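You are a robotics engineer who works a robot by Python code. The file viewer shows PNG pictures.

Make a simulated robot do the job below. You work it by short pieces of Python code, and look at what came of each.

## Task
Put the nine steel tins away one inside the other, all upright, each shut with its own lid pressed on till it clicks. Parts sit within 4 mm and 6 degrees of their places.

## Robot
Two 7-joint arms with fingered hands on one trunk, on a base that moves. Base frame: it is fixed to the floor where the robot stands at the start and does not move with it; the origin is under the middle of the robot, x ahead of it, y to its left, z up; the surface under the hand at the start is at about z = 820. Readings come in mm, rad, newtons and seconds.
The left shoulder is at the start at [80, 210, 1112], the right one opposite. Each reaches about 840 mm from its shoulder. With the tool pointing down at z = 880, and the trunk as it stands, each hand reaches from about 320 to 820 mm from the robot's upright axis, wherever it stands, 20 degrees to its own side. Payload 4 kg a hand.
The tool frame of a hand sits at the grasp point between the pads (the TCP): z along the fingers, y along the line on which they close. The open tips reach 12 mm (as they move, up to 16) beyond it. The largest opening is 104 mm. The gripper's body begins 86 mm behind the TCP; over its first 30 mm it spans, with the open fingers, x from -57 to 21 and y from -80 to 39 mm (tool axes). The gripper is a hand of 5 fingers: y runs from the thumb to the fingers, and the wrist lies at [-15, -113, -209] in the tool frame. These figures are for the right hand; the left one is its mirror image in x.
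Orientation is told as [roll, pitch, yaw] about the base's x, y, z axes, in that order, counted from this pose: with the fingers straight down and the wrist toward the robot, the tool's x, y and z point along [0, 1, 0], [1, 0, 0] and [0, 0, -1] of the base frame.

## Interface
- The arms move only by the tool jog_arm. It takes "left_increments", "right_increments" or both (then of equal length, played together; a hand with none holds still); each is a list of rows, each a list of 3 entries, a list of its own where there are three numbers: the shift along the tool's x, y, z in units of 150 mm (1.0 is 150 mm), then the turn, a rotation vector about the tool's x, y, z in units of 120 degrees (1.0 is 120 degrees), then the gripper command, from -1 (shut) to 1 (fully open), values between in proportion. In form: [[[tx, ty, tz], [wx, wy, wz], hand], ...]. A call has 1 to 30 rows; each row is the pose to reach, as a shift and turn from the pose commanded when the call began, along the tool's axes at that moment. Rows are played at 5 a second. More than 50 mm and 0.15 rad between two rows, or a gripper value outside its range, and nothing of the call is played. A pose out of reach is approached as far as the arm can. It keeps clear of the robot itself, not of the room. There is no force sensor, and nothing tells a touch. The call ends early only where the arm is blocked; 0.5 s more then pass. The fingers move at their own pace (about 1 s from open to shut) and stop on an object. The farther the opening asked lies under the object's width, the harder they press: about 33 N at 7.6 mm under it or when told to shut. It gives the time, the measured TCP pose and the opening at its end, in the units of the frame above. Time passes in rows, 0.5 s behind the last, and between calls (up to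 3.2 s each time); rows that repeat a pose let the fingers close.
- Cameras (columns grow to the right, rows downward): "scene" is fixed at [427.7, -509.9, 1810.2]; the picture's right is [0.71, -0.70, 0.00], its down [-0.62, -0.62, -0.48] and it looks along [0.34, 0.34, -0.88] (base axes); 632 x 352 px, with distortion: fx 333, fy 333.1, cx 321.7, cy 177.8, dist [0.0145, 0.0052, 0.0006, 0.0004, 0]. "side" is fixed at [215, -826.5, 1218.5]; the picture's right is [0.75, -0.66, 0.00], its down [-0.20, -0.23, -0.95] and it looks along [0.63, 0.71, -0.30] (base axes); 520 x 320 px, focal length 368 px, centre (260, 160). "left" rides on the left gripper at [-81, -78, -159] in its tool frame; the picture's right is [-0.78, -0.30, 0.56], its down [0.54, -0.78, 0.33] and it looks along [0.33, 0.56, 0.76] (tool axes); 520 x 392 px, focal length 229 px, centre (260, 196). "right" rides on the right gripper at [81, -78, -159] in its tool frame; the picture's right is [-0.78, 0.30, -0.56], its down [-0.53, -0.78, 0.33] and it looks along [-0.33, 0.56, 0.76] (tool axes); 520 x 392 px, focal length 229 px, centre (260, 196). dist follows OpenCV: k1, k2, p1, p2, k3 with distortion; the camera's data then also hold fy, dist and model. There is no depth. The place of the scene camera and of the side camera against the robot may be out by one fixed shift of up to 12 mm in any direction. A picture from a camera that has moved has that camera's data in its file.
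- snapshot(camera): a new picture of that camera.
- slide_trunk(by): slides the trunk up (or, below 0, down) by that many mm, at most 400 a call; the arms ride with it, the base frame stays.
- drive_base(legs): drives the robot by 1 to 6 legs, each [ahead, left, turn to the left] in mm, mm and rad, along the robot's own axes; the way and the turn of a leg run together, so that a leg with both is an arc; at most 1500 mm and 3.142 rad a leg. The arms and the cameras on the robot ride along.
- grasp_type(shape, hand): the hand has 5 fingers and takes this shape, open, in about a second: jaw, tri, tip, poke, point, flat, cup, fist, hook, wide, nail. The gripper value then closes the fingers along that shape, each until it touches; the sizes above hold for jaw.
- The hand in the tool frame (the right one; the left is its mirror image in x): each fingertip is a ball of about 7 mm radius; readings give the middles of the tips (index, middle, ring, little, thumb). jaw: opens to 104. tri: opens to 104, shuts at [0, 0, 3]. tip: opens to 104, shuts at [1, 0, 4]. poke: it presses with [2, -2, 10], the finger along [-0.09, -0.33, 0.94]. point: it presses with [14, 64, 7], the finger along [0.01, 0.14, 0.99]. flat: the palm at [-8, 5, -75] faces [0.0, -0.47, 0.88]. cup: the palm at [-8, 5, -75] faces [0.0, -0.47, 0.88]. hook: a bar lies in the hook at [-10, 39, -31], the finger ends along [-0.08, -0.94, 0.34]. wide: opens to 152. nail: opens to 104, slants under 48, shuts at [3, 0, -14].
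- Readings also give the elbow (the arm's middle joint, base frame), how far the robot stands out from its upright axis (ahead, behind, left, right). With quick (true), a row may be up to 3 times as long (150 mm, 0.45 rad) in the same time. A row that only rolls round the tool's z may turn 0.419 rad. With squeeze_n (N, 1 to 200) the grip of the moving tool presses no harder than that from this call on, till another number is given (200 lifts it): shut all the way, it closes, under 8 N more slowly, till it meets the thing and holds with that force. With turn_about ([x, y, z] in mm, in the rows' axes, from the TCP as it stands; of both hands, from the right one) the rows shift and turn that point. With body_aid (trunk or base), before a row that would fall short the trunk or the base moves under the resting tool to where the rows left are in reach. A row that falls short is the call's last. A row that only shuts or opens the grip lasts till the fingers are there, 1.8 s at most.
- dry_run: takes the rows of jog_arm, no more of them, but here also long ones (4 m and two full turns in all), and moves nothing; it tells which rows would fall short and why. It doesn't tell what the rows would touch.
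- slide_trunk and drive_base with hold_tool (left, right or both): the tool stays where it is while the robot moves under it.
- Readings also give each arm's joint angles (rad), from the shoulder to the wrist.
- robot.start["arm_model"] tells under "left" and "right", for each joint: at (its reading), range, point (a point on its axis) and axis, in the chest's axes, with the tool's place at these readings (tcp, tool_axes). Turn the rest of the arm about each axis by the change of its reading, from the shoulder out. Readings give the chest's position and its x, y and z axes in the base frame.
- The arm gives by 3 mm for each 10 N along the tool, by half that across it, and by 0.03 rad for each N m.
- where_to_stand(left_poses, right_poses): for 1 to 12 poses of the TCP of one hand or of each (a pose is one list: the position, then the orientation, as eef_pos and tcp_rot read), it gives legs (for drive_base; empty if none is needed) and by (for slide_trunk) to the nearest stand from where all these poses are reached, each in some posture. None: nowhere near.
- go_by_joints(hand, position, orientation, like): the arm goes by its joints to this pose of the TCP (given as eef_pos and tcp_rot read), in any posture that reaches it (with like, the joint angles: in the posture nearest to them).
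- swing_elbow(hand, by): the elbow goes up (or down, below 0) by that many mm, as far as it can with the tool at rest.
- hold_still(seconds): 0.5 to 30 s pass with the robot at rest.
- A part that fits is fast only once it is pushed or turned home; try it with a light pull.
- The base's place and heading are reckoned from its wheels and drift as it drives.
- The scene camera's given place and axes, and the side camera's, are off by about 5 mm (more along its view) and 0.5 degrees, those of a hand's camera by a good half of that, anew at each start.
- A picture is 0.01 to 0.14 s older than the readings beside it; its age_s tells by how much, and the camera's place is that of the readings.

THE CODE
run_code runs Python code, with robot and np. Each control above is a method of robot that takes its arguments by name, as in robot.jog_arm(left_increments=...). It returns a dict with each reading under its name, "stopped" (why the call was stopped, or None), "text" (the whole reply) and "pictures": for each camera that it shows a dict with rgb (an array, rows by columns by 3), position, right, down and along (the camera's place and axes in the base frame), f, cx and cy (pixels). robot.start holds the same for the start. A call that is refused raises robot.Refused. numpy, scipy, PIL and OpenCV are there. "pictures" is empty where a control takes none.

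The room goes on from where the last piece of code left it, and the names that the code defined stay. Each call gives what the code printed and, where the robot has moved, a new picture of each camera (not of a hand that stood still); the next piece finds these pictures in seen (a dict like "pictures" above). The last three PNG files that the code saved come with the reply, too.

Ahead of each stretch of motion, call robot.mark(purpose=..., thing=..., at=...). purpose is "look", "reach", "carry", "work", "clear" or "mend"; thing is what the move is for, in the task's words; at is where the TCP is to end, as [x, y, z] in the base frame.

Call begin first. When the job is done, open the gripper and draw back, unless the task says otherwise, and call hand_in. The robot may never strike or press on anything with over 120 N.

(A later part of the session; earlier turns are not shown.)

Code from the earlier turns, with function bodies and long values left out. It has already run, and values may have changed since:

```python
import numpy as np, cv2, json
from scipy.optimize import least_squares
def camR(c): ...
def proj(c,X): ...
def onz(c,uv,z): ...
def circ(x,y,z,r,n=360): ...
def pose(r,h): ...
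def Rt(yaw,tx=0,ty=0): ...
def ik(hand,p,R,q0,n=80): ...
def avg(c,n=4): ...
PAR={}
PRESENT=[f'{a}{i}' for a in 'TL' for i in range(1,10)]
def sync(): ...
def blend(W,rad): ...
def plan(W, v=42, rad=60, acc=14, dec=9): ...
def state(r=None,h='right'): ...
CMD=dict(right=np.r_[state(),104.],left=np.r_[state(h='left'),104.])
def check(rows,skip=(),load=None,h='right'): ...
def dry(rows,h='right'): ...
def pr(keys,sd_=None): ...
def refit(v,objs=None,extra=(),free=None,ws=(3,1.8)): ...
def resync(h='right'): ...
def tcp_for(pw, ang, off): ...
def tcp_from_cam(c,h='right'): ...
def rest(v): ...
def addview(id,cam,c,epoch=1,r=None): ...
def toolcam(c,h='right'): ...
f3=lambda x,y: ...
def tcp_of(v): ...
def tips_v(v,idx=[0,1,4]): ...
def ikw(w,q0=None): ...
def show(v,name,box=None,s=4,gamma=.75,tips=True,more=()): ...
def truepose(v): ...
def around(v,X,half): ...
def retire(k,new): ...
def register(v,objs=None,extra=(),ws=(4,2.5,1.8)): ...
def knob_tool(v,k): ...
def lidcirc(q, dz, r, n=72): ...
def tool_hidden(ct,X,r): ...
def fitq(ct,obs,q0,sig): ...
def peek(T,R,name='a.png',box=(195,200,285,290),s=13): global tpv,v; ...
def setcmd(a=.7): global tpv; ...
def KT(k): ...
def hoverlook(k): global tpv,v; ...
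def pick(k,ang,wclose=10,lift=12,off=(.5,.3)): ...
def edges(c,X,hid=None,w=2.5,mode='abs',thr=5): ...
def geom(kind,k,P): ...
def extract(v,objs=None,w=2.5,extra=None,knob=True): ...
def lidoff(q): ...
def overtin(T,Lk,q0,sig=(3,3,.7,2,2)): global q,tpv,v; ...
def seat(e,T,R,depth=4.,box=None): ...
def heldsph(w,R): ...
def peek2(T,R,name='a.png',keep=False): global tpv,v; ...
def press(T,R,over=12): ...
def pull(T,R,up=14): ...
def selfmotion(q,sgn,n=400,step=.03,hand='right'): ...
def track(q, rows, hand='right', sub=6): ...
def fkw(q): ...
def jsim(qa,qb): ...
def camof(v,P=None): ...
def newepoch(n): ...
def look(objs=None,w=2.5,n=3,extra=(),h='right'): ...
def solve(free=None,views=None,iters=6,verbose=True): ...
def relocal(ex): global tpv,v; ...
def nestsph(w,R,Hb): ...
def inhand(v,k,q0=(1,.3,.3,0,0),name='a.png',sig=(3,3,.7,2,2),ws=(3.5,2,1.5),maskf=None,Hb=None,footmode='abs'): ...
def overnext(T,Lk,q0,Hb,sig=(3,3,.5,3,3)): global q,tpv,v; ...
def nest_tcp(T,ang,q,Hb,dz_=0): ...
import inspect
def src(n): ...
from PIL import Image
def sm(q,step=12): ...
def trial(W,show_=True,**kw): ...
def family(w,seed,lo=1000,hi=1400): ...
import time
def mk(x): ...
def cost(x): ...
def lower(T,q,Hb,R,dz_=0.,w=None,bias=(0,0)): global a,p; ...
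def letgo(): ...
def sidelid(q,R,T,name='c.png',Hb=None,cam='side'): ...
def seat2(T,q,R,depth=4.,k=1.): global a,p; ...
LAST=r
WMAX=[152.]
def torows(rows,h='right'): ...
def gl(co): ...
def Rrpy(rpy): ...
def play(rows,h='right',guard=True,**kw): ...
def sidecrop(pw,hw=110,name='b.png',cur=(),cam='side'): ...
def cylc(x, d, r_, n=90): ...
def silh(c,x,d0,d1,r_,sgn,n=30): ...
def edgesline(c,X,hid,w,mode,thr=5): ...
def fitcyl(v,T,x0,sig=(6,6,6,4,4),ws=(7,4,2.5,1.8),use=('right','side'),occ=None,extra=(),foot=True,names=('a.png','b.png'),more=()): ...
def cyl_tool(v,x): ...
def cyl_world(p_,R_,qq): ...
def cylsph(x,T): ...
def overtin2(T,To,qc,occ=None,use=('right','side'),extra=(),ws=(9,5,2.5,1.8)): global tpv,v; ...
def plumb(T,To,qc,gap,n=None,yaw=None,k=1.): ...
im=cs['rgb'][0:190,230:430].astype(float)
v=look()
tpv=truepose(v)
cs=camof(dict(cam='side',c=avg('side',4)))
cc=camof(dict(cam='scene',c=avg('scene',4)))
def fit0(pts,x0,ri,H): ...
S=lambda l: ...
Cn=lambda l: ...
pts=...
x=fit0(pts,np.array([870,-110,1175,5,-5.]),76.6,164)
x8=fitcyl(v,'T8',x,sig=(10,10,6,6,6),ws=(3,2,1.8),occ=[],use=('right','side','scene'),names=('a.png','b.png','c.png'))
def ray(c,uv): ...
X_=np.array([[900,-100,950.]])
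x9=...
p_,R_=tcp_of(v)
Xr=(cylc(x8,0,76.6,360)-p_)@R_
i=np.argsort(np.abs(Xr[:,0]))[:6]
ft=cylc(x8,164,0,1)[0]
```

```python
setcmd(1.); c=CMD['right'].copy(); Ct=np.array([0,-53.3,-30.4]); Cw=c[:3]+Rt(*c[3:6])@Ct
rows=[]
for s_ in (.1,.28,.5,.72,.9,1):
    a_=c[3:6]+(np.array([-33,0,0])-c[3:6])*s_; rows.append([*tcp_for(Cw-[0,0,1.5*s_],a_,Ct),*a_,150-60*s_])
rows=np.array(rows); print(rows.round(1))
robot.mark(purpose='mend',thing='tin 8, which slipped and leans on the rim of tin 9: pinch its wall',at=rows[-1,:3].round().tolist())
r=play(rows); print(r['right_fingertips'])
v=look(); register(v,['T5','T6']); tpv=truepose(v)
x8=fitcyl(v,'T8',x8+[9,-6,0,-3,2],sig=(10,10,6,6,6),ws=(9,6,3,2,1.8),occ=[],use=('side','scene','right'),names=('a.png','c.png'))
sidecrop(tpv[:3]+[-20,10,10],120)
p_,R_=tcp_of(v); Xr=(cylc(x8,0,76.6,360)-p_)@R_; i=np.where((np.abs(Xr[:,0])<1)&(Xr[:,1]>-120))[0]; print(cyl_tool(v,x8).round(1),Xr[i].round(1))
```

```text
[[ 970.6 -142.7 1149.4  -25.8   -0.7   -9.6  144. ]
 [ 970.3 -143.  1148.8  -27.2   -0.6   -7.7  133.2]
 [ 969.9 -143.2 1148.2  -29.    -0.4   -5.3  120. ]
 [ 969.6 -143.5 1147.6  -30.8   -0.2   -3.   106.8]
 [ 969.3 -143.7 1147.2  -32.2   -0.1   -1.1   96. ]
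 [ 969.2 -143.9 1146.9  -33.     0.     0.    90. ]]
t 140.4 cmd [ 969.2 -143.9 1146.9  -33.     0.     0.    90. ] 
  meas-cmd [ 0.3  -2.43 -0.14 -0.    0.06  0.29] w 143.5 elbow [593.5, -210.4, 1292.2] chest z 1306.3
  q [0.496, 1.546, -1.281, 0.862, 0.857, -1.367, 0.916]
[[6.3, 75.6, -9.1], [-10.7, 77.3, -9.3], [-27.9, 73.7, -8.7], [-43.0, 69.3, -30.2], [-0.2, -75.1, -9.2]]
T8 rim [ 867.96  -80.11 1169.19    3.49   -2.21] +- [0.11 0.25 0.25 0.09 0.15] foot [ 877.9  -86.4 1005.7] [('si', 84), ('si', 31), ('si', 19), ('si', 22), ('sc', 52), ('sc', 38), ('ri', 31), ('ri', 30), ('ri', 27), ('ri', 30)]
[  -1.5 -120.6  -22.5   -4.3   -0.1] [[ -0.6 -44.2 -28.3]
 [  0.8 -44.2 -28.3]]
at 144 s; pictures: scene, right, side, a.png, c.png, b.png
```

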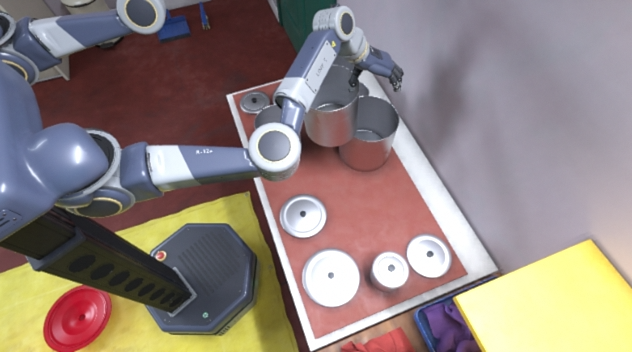

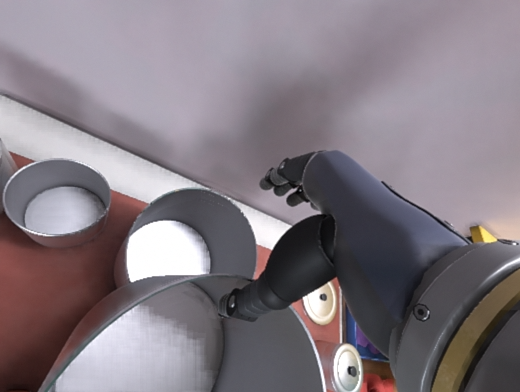

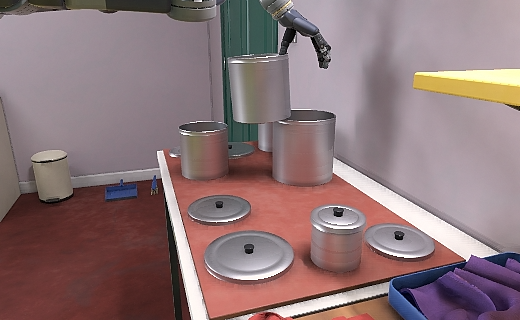

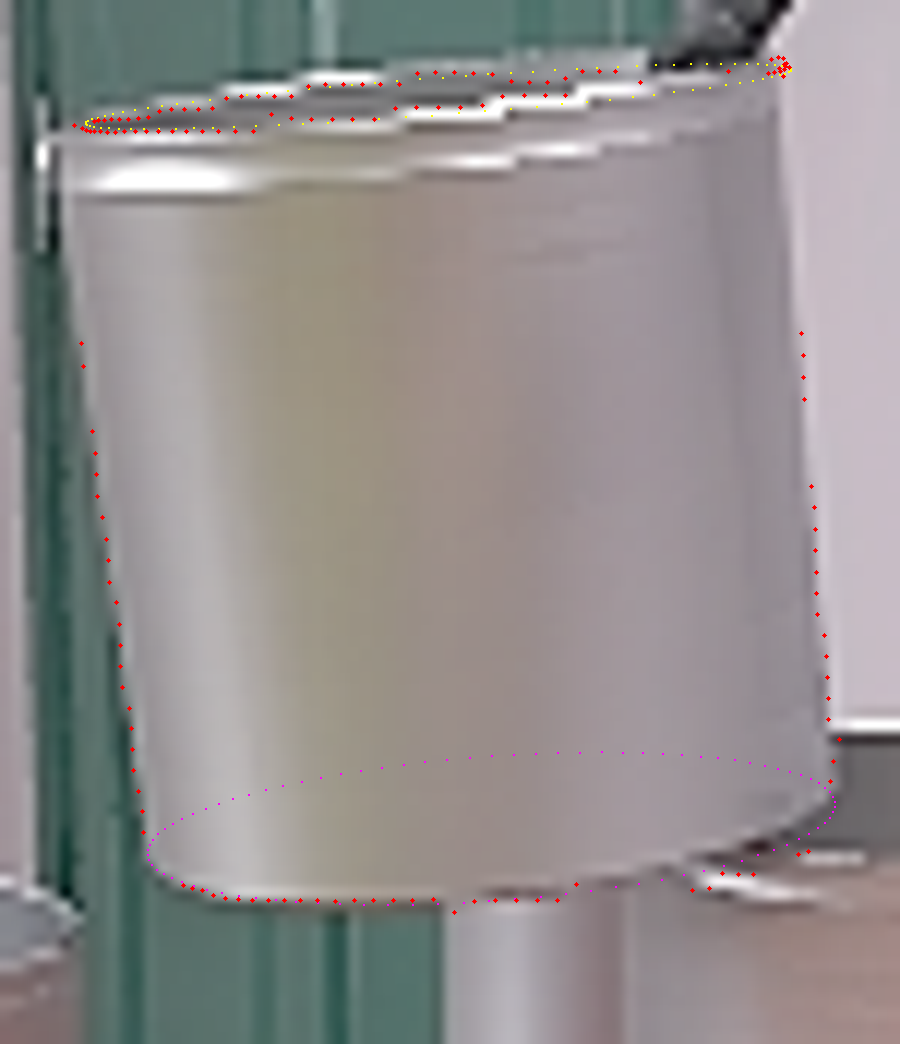

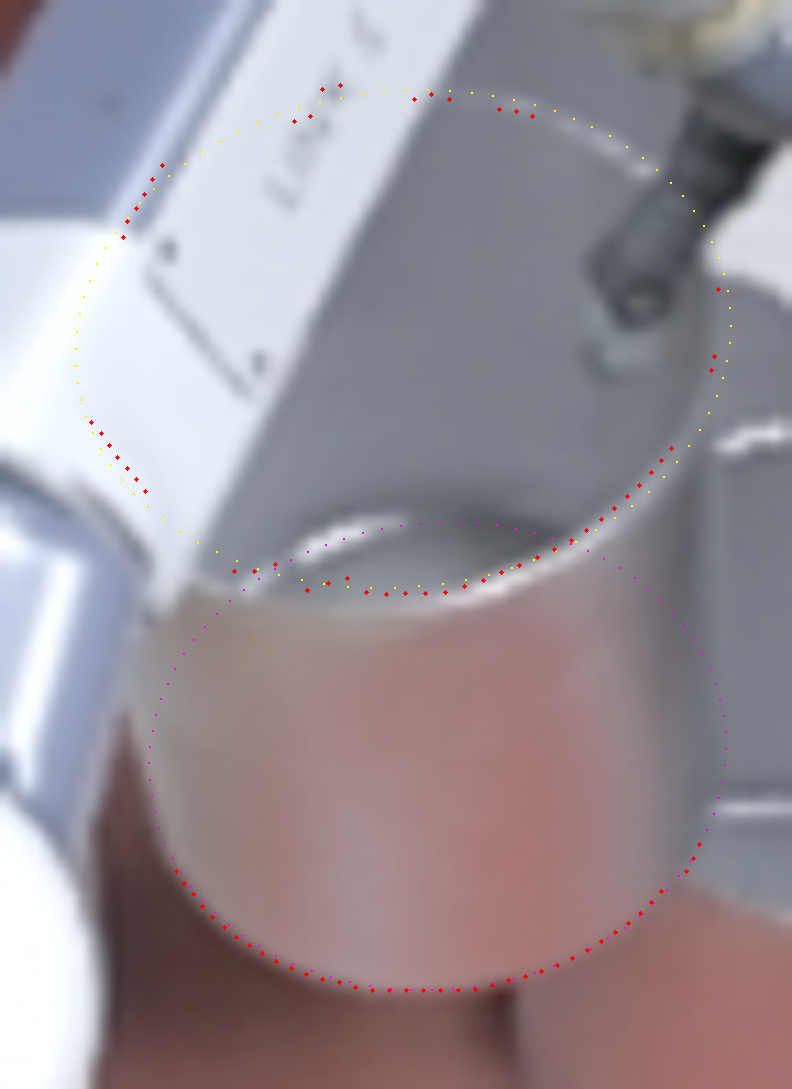

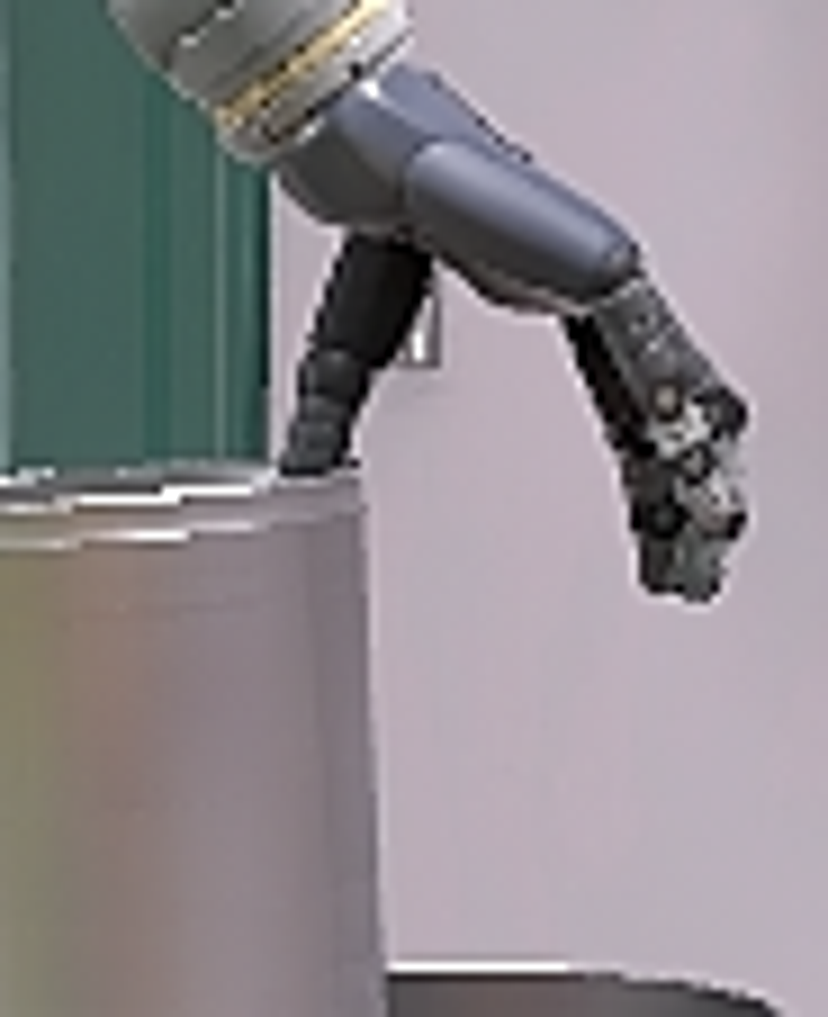

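```python
def tipsnow():
    d=robot.dry_run(right_increments=[[[0,0,0],[0,0,0],CMD['right'][6]/WMAX[0]*2-1]]); P_=np.array(d['right fingertips at the last pose, as now bent (base frame)']); pp_,RR_=pose(LAST,'right'); return ((P_-pp_)@RR_).round(1)
def t8state(x0,ws=(6,3,2,1.8)):
    global v,tpv,x8
    v=look(); register(v,['T5','T6']); tpv=truepose(v); print('true',tpv.round(1),(tpv-CMD['right'][:6]).round(1))
    x8=fitcyl(v,'T8',x0,sig=(10,10,6,6,6),ws=ws,occ=[],use=('side','right','scene'),names=('a.png','c.png'))
    sidecrop(tpv[:3]+[-20,10,10],120)
    p_,R_=tcp_of(v); Xr=(cylc(x8,0,76.6,360)-p_)@R_; i=np.where((np.abs(Xr[:,0])<.8)&(Xr[:,1]>-100))[0]; print('in tool',cyl_tool(v,x8).round(1),'rim at thumb',Xr[i].round(1)); print(tipsnow())
t8state(x8+[-3,2,0,1,-.6])
```

```text
true [ 970.1 -144.1 1146.   -32.8    0.2    0.1] [ 0.9 -0.3 -0.9  0.2  0.2  0.1]
T8 rim [ 869.31  -82.23 1171.29    2.65   -2.29] +- [0.15 0.21 0.22 0.1  0.13] foot [ 876.9  -88.8 1007.7] [('si', 87), ('si', 36), ('si', 30), ('si', 30), ('ri', 28), ('ri', 30), ('ri', 24), ('ri', 30), ('sc', 69), ('sc', 39)]
in tool [  -2.5 -118.4  -24.9   -3.7   -0.6] rim at thumb [[ -0.1 -42.  -29.7]]
[[  6.2  55.    3.8]
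 [-11.3  59.2   3.7]
 [-27.   55.1   0.6]
 [-42.8  54.6 -17.5]
 [  0.1 -55.5   2.9]]
at 144 s; pictures: scene, side, a.png, c.png, b.png
```

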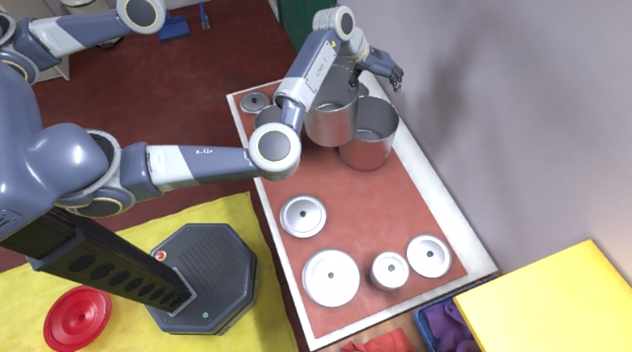

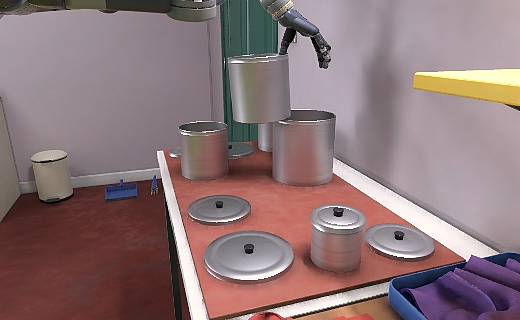

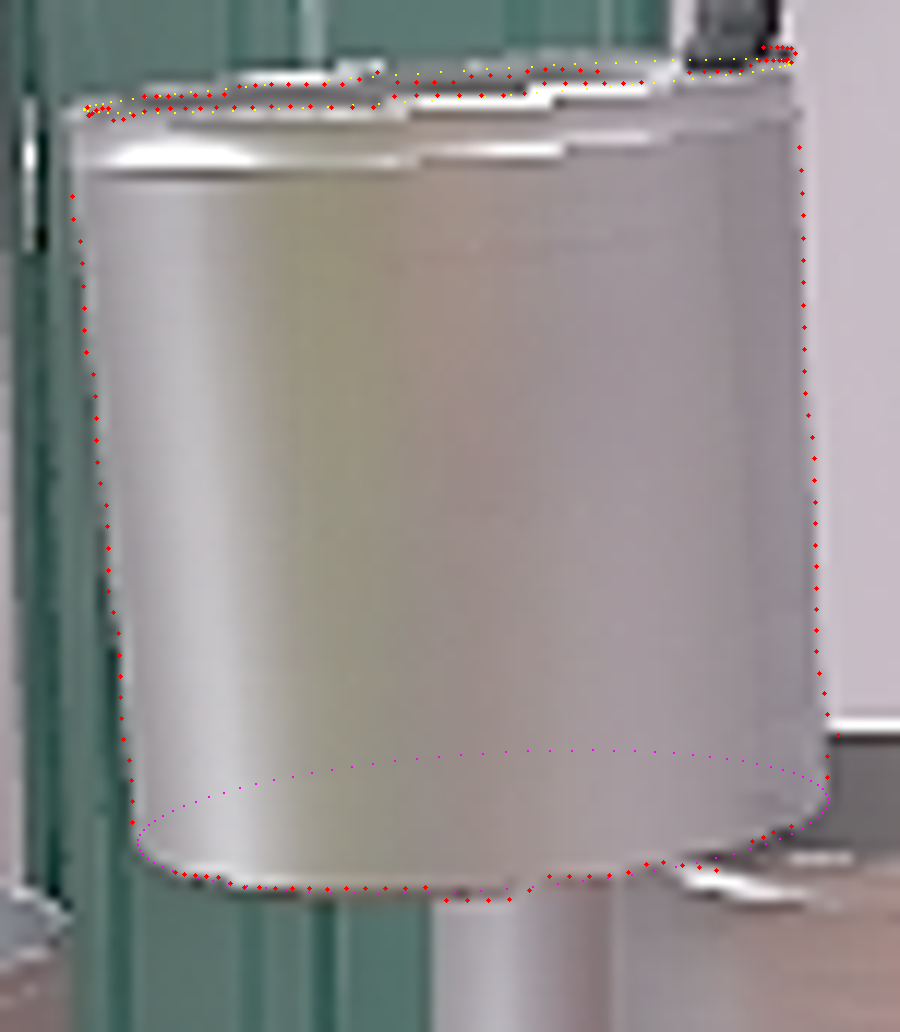

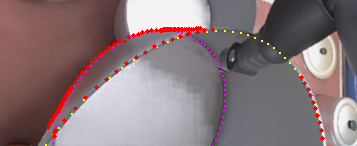

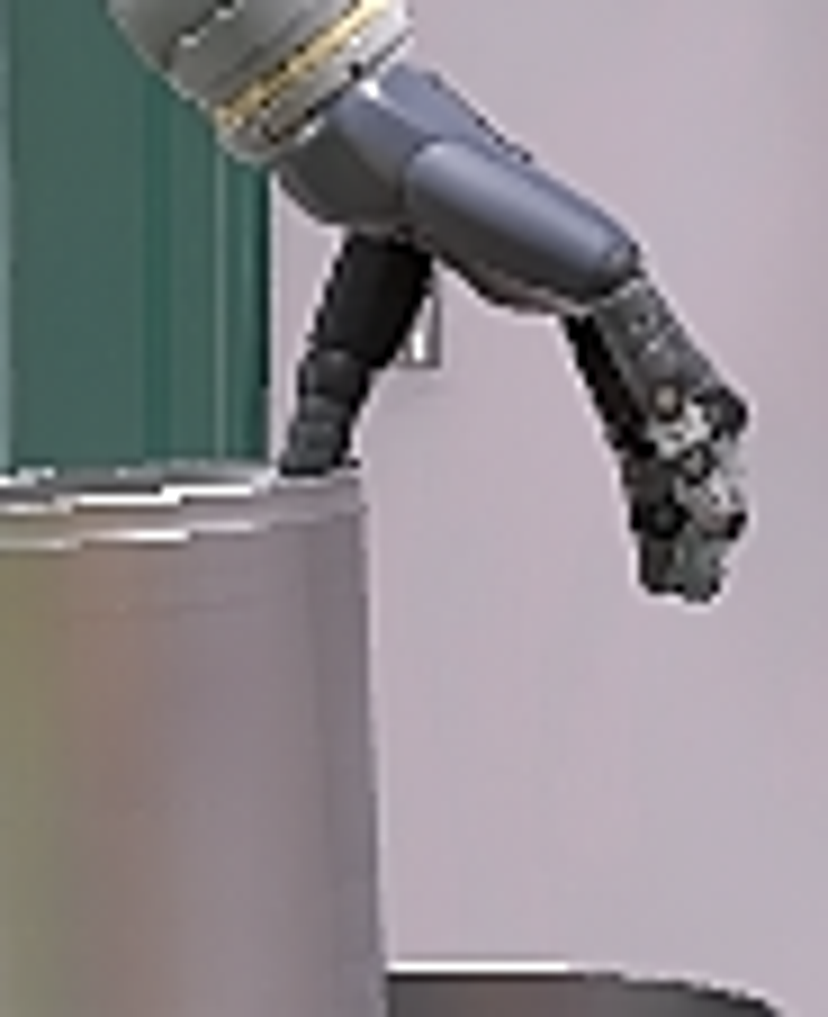

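```python
setcmd(1.); c=CMD['right'].copy(); u_=np.array([np.cos(np.radians(-33)),np.sin(np.radians(-33)),0])
Ct0=np.array([0,-42,3.]); W0=c[:3]+Rt(*c[3:6])@Ct0; W1=np.r_[cylc(x8,164,0,1)[0][:2],1176-22]+u_*(76.6-1.)
print(W0.round(1),W1.round(1)); rows=[]; n=29
for i in range(n):
    s_=(i+1)/n; w_=max(0,90-3.11*(i+1)); wl=97-94*s_
    a_=(-33,12*s_,0); rows.append([*tcp_for(W0+(W1-W0)*s_,a_,[0,-min(wl/2+.5,42),3]),*a_,w_])
rows=np.array(rows); print(rows[::4].round(1),rows[-1].round(1))
robot.mark(purpose='mend',thing='tin 8, which slipped and leans on the rim of tin 9: pinch its wall',at=rows[-1,:3].round().tolist())
r=play(rows); print(r['right_fingertips']); time.sleep(3.5)
t8state(np.r_[875,-87.5,1174,1,-.5])
```

```text
[ 934.9 -121.3 1143. ] [ 940.3 -130.  1154. ]
[[ 970.3 -144.5 1146.1  -33.     0.4    0.    86.9]
 [ 970.2 -145.1 1146.4  -33.     2.1    0.    74.4]
 [ 965.5 -142.8 1147.2  -33.     3.7    0.    62. ]
 [ 960.9 -140.5 1148.3  -33.     5.4    0.    49.6]
 [ 956.2 -138.2 1149.8  -33.     7.     0.    37.1]
 [ 951.6 -135.9 1151.7  -33.     8.7    0.    24.7]
 [ 947.  -133.6 1153.9  -33.    10.3    0.    12.2]
 [ 942.5 -131.4 1156.5  -33.    12.     0.     0. ]] [ 942.5 -131.4 1156.5  -33.    12.     0.     0. ]
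t 151.3 cmd [ 942.5 -131.4 1156.5  -33.    12.     0.     0. ] 
  meas-cmd [-2.66 -1.34 -0.62  0.08 -0.31  0.28] w 7.1 elbow [598.8, -205.5, 1299.5] chest z 1306.3
  q [0.464, 1.581, -1.197, 0.777, 0.983, -1.531, 0.813]
[[5.0, 9.4, 2.6], [-10.9, 10.0, 2.9], [-26.7, 3.9, -0.8], [-42.0, 9.5, -12.4], [2.0, -1.6, -0.8]]
true [ 940.7 -130.3 1156.4  -32.8   11.8    0.2] [-1.8  1.  -0.1  0.2 -0.2  0.2]
T8 rim [ 876.63  -87.78 1173.89    3.76   -2.04] +- [0.2  0.28 0.24 0.13 0.16] foot [ 887.4  -93.6 1010.4] [('si', 68), ('si', 32), ('si', 27), ('si', 26), ('ri', 11), ('ri', 33), ('ri', 23), ('ri', 20), ('sc', 43), ('sc', 38)]
in tool [  1.  -78.8  -1.3 -16.1   0.2] rim at thumb [[ -0.6  -5.2 -22.6]
 [  0.8  -5.2 -22.6]]
[[  5.5  11.5   1.6]
 [-10.3  11.    1.7]
 [-26.6   5.2  -2.3]
 [-41.   10.2 -12.6]
 [  1.5  -1.   -0.9]]
at 151 s; pictures: scene, right, side, a.png, c.png, b.png
```

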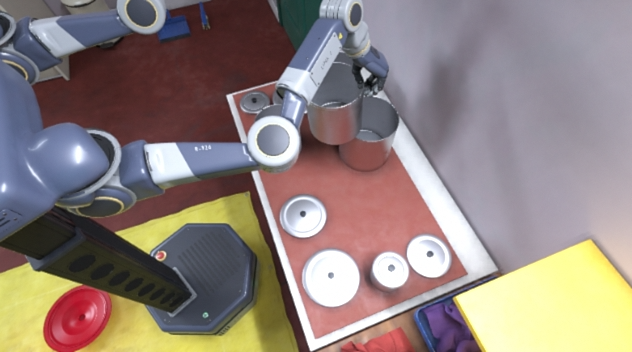

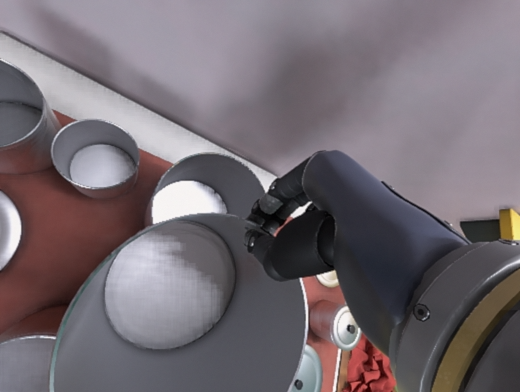

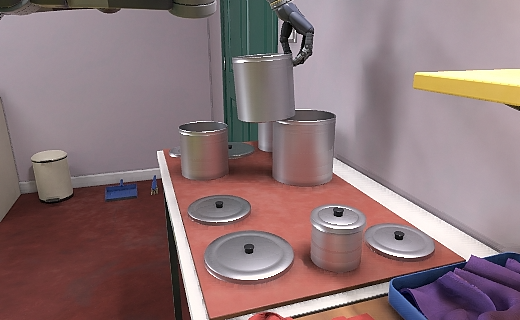

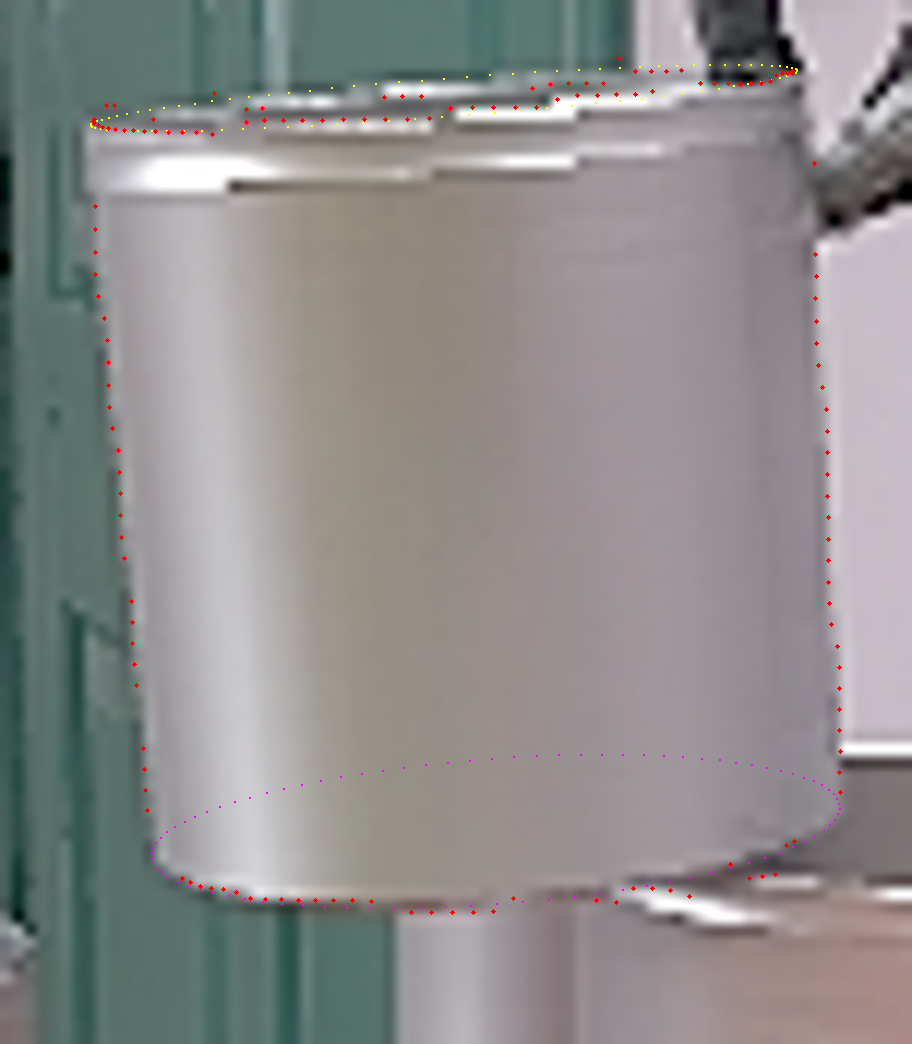

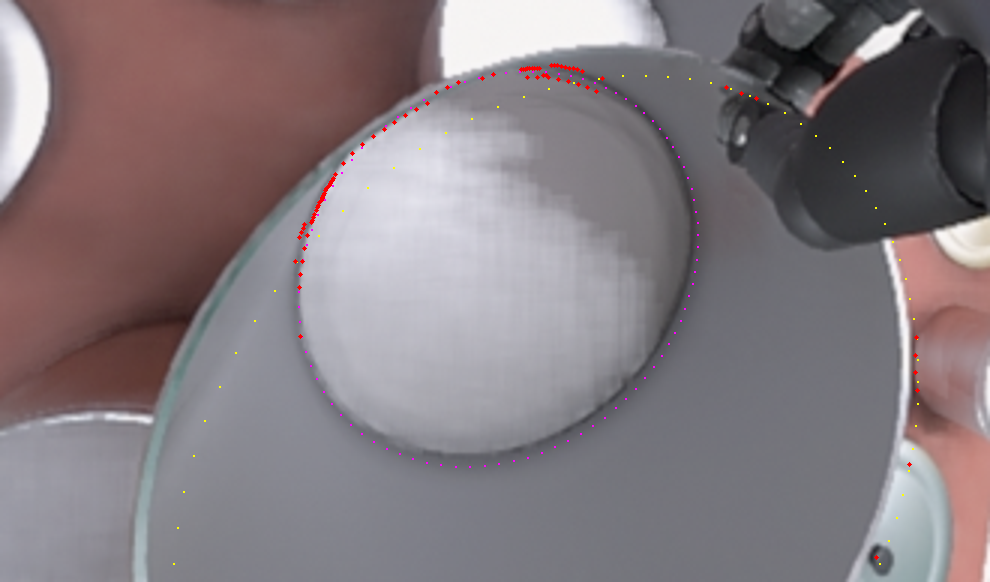

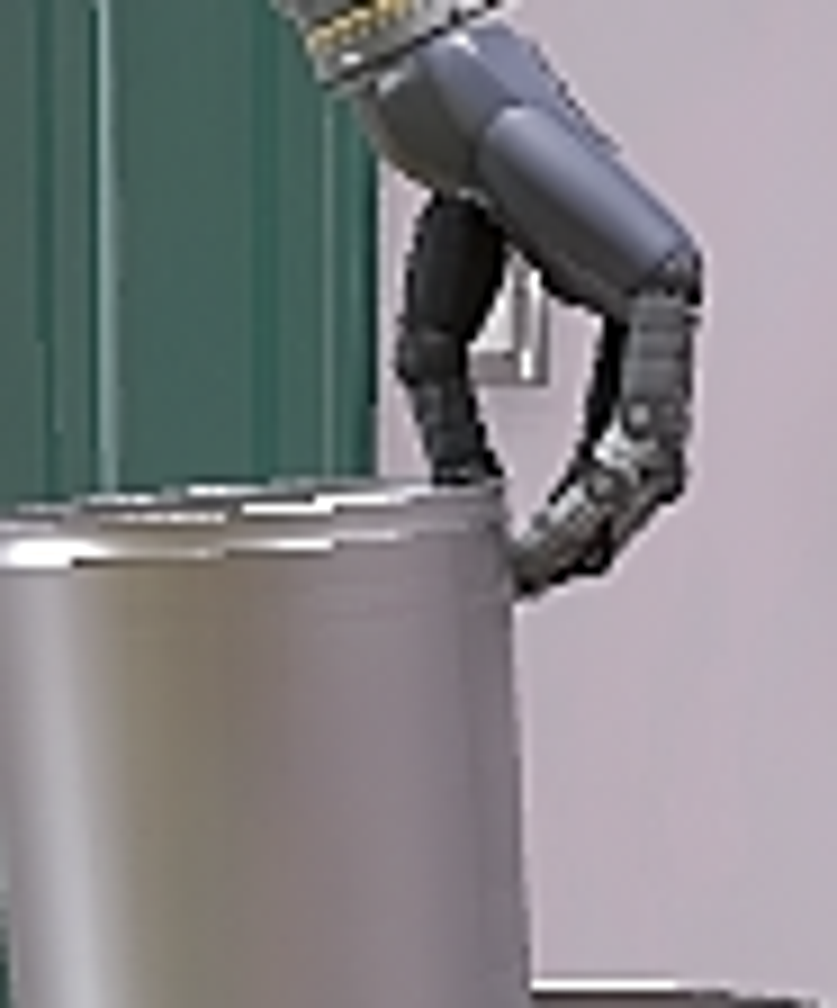

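```python
s_=inspect.getsource(fitcyl)
s_=s_.replace("            if not foot: continue\n","""            if not foot: continue
            if k=='right':
                X=cylc(x,H-2.5,ri,110); C0=x[:3]; ax=cylc(x,1,0,1)[0]-C0; D=X-c['position']; Y=c['position']+D*(((C0-c['position'])@ax)/(D@ax))[:,None]
                vis=np.linalg.norm(Y-C0,axis=1)<ri-3; obs.append((k,lambda x:cylc(x,H-2.5,ri,720),edges(c,X,~vis|hd(X),w_,'down'),1.,1))
                o_=c['position']-C0
                if np.linalg.norm(o_-ax*(o_@ax))<ri+12: continue
""")
exec(s_); _fitcyl_src=s_
x8=fitcyl(v,'T8',x8+[4,-3,0,-1,.5],sig=(10,10,6,6,6),ws=(10,7,4,2.5,1.8),occ=[],use=('right','side','scene'),names=('a.png','b.png','c.png'))
print(cyl_tool(v,x8).round(1))
```

```text
T8 rim [ 883.56  -83.62 1172.14    2.17   -2.88] +- [0.19 0.17 0.22 0.14 0.14] foot [ 889.8  -91.9 1008.5] [('ri', 47), ('ri', 89), ('si', 79), ('si', 36), ('si', 25), ('si', 30), ('sc', 72), ('sc', 38)]
[  8.3 -75.   -0.3 -15.2  -1.4]
at 151 s; pictures: a.png, b.png, c.png
```

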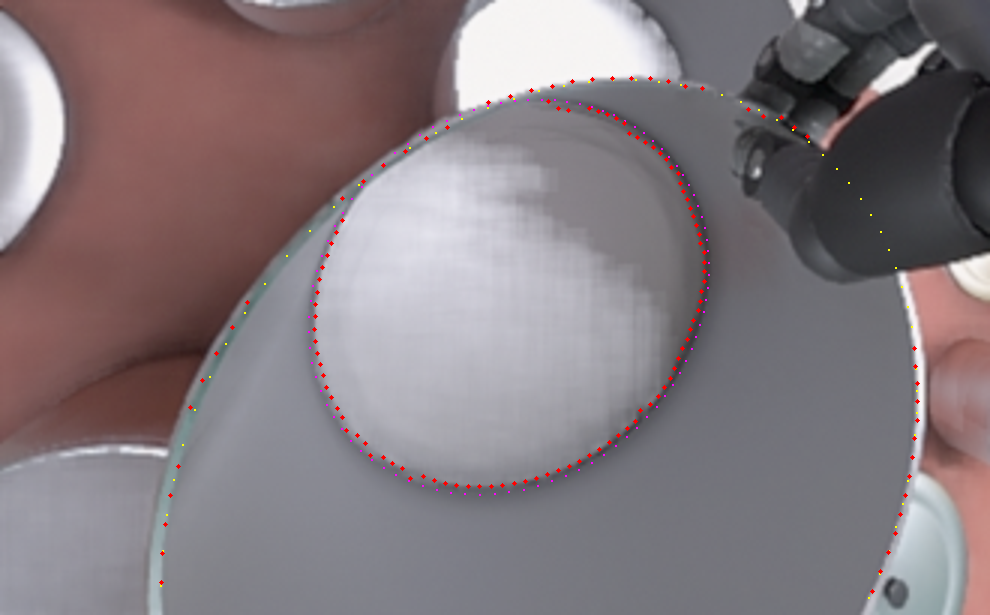

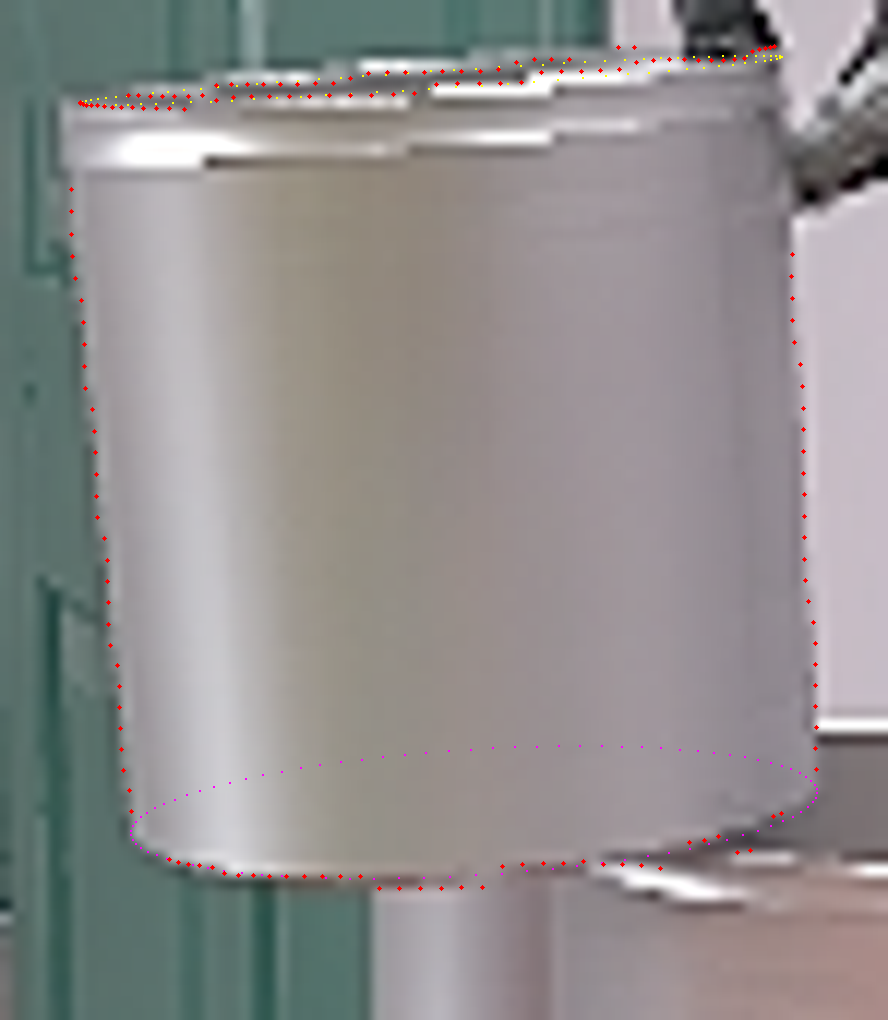

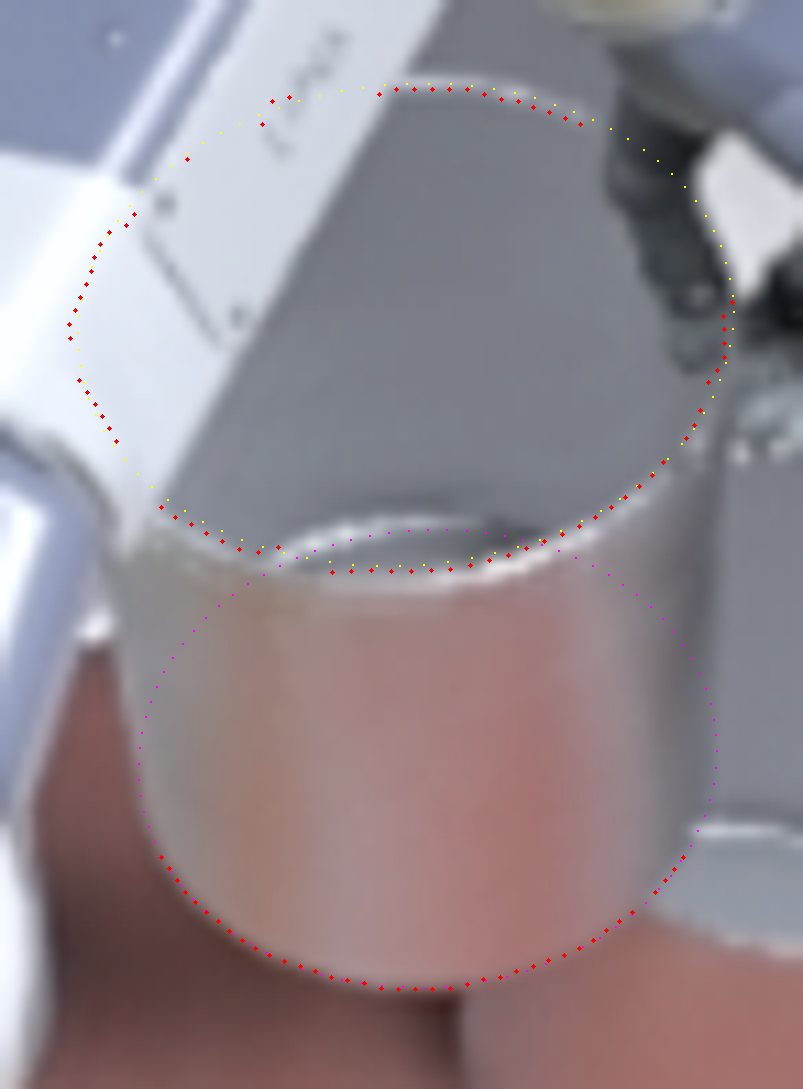

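```python
setcmd(1.); c=CMD['right'].copy(); p_,R_=tcp_of(v); PT=np.array([1.5,3.5,1.]); Pw=p_+R_@PT
av=cylc(x8,x8[2]-Pw[2],0,1)[0]-Pw; av[2]=0; uu=np.r_[PAR['T9'][:2]-x8[:2],0]; uu/=np.linalg.norm(uu)
P1=np.r_[PAR['T9'][:2],Pw[2]+4]-av-16*uu; a1=(-33,20,0); w=np.r_[tcp_for(P1,a1,PT),a1,0]; print(av.round(1),np.linalg.norm(av),w.round(1))
rows=plan([c,w],v=11,acc=3,dec=3); print(len(rows)); q_now=np.array(LAST['right_joint angles']); print(track(q_now,rows)[-1].round(2))
robot.mark(purpose='mend',thing='open tin 8 into tin 9 (counted from the smallest)',at=w[:3].round().tolist())
r=play(rows); print(r['right_fingertips']); time.sleep(1)
def t8state(x0,ws=(10,6,3,2,1.8),To='T9',T='T8'):
    global v,tpv,x8
    v=look(); register(v,['T5','T6']); tpv=truepose(v); print('true',tpv.round(1),(tpv-CMD['right'][:6]).round(1))
    x8=fitcyl(v,T,x0,sig=(10,10,6,6,6),ws=ws,occ=[],use=('right','side','scene'),names=('a.png','b.png','c.png'),more=[circ(*geom('rim',To,PAR),70)])
    print('in tool',cyl_tool(v,x8).round(1),'foot-rim',(cylc(x8,PAR[T][2]-PAR['g'][0],0,1)[0]-PAR[To][:3]).round(1))
t8state(np.r_[PAR['T9'][:2]-16*uu[:2],1179,0,0])
```

```text
[-60.   46.3   0. ] 75.77002864718591 [1022.7 -187.3 1160.9  -33.    20.     0.     0. ]
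13
[1022.66 -187.28 1160.88  -33.      0.33    1.62   -0.99    0.33    0.89   -1.45    0.51 1338.31]
Traceback (most recent call last):
  File "code129", line 6, in <module>
    r=play(rows); print(r['right_fingertips']); time.sleep(1)
  File "code112", line 6, in play
    if not t_.startswith('every row'): raise RuntimeError(t_[:400])
                                       ^^^^^^^^^^^^^^^^^^^^^^^^^^^^
RuntimeError: right hand would fall short: row 7, 8, 9, 10, 11, 12, 13 (row 7: joint 4 at its end (1 is at the shoulder); short by 8.0 mm and 0.017 rad; no clear posture reaches the last pose from here; it does with the base 200.0 mm ahead and 0.0 to the left; it does with the tool turned by [0.087, -0.506, -0.122] rad about the base axes; with body_aid the robot looks for a place from which the rows are in rea
at 151 s; pictures: scene, side
```

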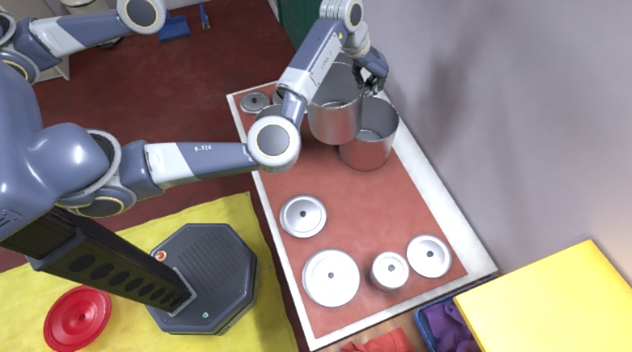

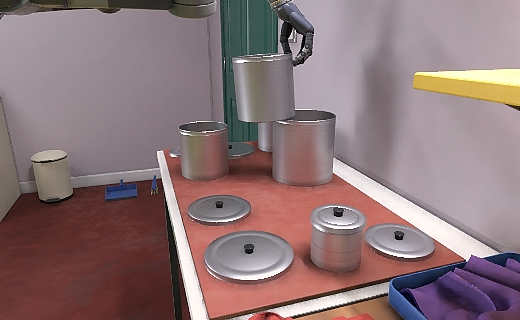

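```python
def post(w,dx,dy=0,dz=0,ez=1130):
    Rb=np.array(LAST['chest axes']).T; cp=np.array(LAST['chest position'])+[dx,dy,dz]
    q_,e_,m_,pts=ik('right',Rb.T@(np.array(w[:3])-cp),Rb.T@Rt(*w[3:6]),[.8,.9,-1.3,1.4,.5,-1.1,.7],60); el=Rb@pts[3]+cp
    return f'{q_.round(1)} e{e_:.0f} elbow {el.round()}'
P={'T9 pinch hi':[1036,-196,1160,-33,16,0],'T9 pinch lo':[1036,-196,1028,-33,16,0],'T7':[783,64,915,30,8,10],'T7 hi':[800,40,1125,30,8,10],'T6':[1126,119,930,10,8,0],'T6 hi':[1100,80,1130,10,8,0],'T5':[1078,0,910,0,8,0],'N4':[701,-483,929,-30,0,0],'L5':[845,287,853,20,0,0],'L9':[975,196,853,20,0,0],'L7':[660,-181,853,20,0,0],'L8':[589,-375,853,-10,0,0]}
for dx,dy in ((105,0),(140,0),(170,30)):
    print(dx,dy,'edge dist',((263+dx-421)*-.918+(161+dy+468)*.397))
    for k,w_ in P.items(): print('  ',k,post(w_,dx,dy))
```

```text
105 0 edge dist 298.367
   T9 pinch hi [ 0.5  1.6 -1.1  0.6  1.  -1.5  0.6] e0 elbow [ 699. -213. 1305.]
   T9 pinch lo [ 0.5  1.3 -1.1  0.6  0.9 -1.4  0.6] e0 elbow [ 688. -212. 1228.]
   T7 [ 1.   0.6 -1.6  1.8  0.7 -1.2  0.2] e0 elbow [ 516. -215. 1062.]
   T7 hi [ 0.9  1.4 -1.3  1.9  1.4 -1.3  0.5] e0 elbow [ 611. -299. 1262.]
   T6 [-0.4  1.4 -0.9  0.   1.  -0.7 -0.1] e291 elbow [ 724.   47. 1248.]
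   T6 hi [-0.1  1.6 -1.   0.3  0.9 -1.2  0.1] e0 elbow [ 745.  -53. 1291.]
   T5 [ 0.1  1.2 -1.   0.4  0.8 -0.9  0.3] e0 elbow [ 711. -105. 1173.]
   N4 [ 1.3  0.5 -0.1  1.3  0.4 -1.3 -0.6] e0 elbow [ 485. -180. 1035.]
   L5 [-0.1  0.7 -1.2  1.2  0.1 -1.1  1. ] e0 elbow [ 631.  -45. 1068.]
   L9 [ 0.   0.9 -1.2  0.9  0.4 -0.8  0.6] e0 elbow [ 669.  -73. 1105.]
   L7 [ 1.8  1.4 -2.5  1.9  0.7 -0.2  0.3] e0 elbow [ 362. -338. 1265.]
   L8 [ 1.9  1.6 -2.6  1.6  0.6  0.2  0.8] e67 elbow [ 345. -335. 1321.]
140 0 edge dist 266.237
   T9 pinch hi [ 0.7  1.6 -1.3  0.9  1.2 -1.6  0.7] e0 elbow [ 704. -252. 1312.]
   T9 pinch lo [ 0.7  1.3 -1.2  0.9  0.9 -1.4  0.7] e0 elbow [ 694. -247. 1223.]
   T7 [ 1.2  0.7 -1.8  1.9  0.7 -1.2  0.3] e0 elbow [ 535. -239. 1075.]
   T7 hi [ 1.   1.5 -1.3  2.1  1.4 -1.3  0.6] e0 elbow [ 630. -310. 1265.]
   T6 [-0.3  1.3 -1.   0.   0.9 -0.8  0.1] e68 elbow [ 763.    9. 1222.]
   T6 hi [ 0.1  1.5 -1.1  0.7  1.  -1.3  0.3] e0 elbow [ 775. -102. 1271.]
   T5 [ 0.3  1.1 -1.1  0.8  0.7 -1.   0.5] e0 elbow [ 722. -141. 1150.]
   N4 [ 1.2  0.5  0.1  1.4  0.4 -1.4 -0.7] e0 elbow [ 521. -169. 1030.]
   L5 [-0.1  0.6 -1.2  1.3  0.  -1.1  1. ] e0 elbow [ 647.  -50. 1054.]
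   L9 [ 0.1  0.8 -1.2  1.   0.3 -0.9  0.6] e0 elbow [ 684.  -89. 1086.]
   L7 [ 1.9  1.4 -2.6  1.9  0.6 -0.1  0.4] e27 elbow [ 381. -334. 1276.]
   L8 [ 1.9  1.6 -2.6  1.6  0.7  0.2  0.7] e145 elbow [ 381. -335. 1330.]
170 30 edge dist 250.607
   T9 pinch hi [ 0.8  1.6 -1.3  1.   1.2 -1.6  0.7] e0 elbow [ 703. -252. 1315.]
   T9 pinch lo [ 0.8  1.3 -1.3  1.   1.  -1.4  0.7] e0 elbow [ 694. -246. 1223.]
   T7 [ 1.3  0.9 -2.   2.   0.8 -1.   0.4] e0 elbow [ 556. -264. 1131.]
   T7 hi [ 1.1  1.4 -1.3  2.2  1.5 -1.3  0.5] e0 elbow [ 614. -301. 1261.]
   T6 [ 0.   1.2 -1.1  0.5  0.8 -1.   0.3] e0 elbow [ 781.  -49. 1177.]
   T6 hi [ 0.3  1.5 -1.2  0.9  1.  -1.4  0.4] e0 elbow [ 791. -123. 1268.]
   T5 [ 0.4  1.  -1.2  1.   0.7 -1.1  0.5] e0 elbow [ 725. -147. 1135.]
   N4 [ 1.3  0.6  0.1  1.3  0.4 -1.4 -0.9] e0 elbow [ 553. -158. 1040.]
   L5 [ 0.   0.4 -1.2  1.5 -0.1 -1.2  0.9] e0 elbow [ 631.  -43. 1030.]
   L9 [ 0.3  0.7 -1.2  1.2  0.3 -1.   0.6] e0 elbow [ 680.  -87. 1065.]
   L7 [ 1.9  1.5 -2.6  1.9  0.8  0.1  0.1] e100 elbow [ 410. -305. 1312.]
   L8 [ 1.9  1.6 -2.6  1.5  0.5  0.3  0.8] e184 elbow [ 411. -304. 1333.]
at 151 s; pictures: none, as the robot has not moved
```

```python
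robot.mark(purpose='mend',thing='open tin 8 into tin 9 (counted from the smallest)',at=[941,-130,1156])
r=robot.drive_base(legs=[[125,0,0]],hold_tool='right'); LAST=r; print(r['text']); time.sleep(1)
PRESENT[:]=[k for k in PRESENT]; newepoch(3); pres=list(PRESENT); PRESENT.remove('T9')
relocal(cylsph(x8,'T8')+[(np.array([979,-150,z_]),95) for z_ in (860,920,980)]); PRESENT[:]=pres; print({k[0]+k[1]:len(o[0]) for k,o in v['obs'].items()})
x8=fitcyl(v,'T8',x8,sig=(10,10,6,6,6),ws=(8,5,3,1.8),occ=[],use=('right','side','scene'),names=('b.png','c.png')); print(cyl_tool(v,x8).round(1))
```

```text
time_s: 154.8
left_eef_pos: [980.0, 309.6, 1397.7]
left_tcp_rot: [0.003, 0.002, -0.005]
left_width: 103.8
left_shape: jaw
left_fingertips: [[-6.3, 58.3, 3.3], [10.5, 59.4, 4.2], [27.9, 59.3, -0.4], [43.5, 56.9, -19.0], [0.1, -59.2, 1.9]]
left_joint angles: [-0.342, 1.745, 0.398, 1.047, -0.627, -2.014, -0.222]
left_elbow: [745.9, 260.6, 1337.6]
right_eef_pos: [942.6, -132.5, 1155.3]
right_tcp_rot: [0.008, 0.206, -0.575]
right_width: 5.6
right_shape: wide
right_fingertips: [[5.0, 9.4, 2.6], [-11.8, 8.5, 2.0], [-26.7, 3.9, -0.8], [-42.0, 9.5, -12.4], [2.0, -1.6, -0.8]]
right_joint angles: [0.815, 1.489, -1.187, 1.468, 1.03, -1.744, 1.073]
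right_elbow: [655.5, -285.0, 1272.6]
trunk travel left (down, up): [-679.0, 161.0]
robot x, y, heading: [383.4, 158.6, -0.008]
stands out: [669.0, 270.0, 292.0, 514.0]
chest position: [389.4, 157.1, 1305.7]
chest axes: [[1.0, -0.0061, -0.0021], [0.0061, 1.0, 0.0007], [0.0021, -0.0008, 1.0]]
ep3 [-0.54  1.73  0.  ] [ 0.76 -0.24 -1.36 -0.    0.   -0.  ] true [ 940.4 -130.9 1157.6  -32.9   11.8    0.3] px 0.28492658713929414
{'rimT5': 63, 'rimoT5': 56, 'rimT6': 32, 'rimT7': 8, 'rimoT7': 9, 'lidL8': 20, 'lidL9': 19}
T8 rim [ 883.85  -83.4  1174.34    1.63   -3.03] +- [0.2  0.18 0.24 0.15 0.14] foot [ 888.5  -92.1 1010.7] [('ri', 48), ('ri', 94), ('si', 78), ('si', 39), ('si', 26), ('si', 30), ('sc', 42), ('sc', 22)]
[  9.2 -75.2  -1.3 -14.8  -2. ]
at 155 s; pictures: scene, left, side, a.png, b.png, c.png
```

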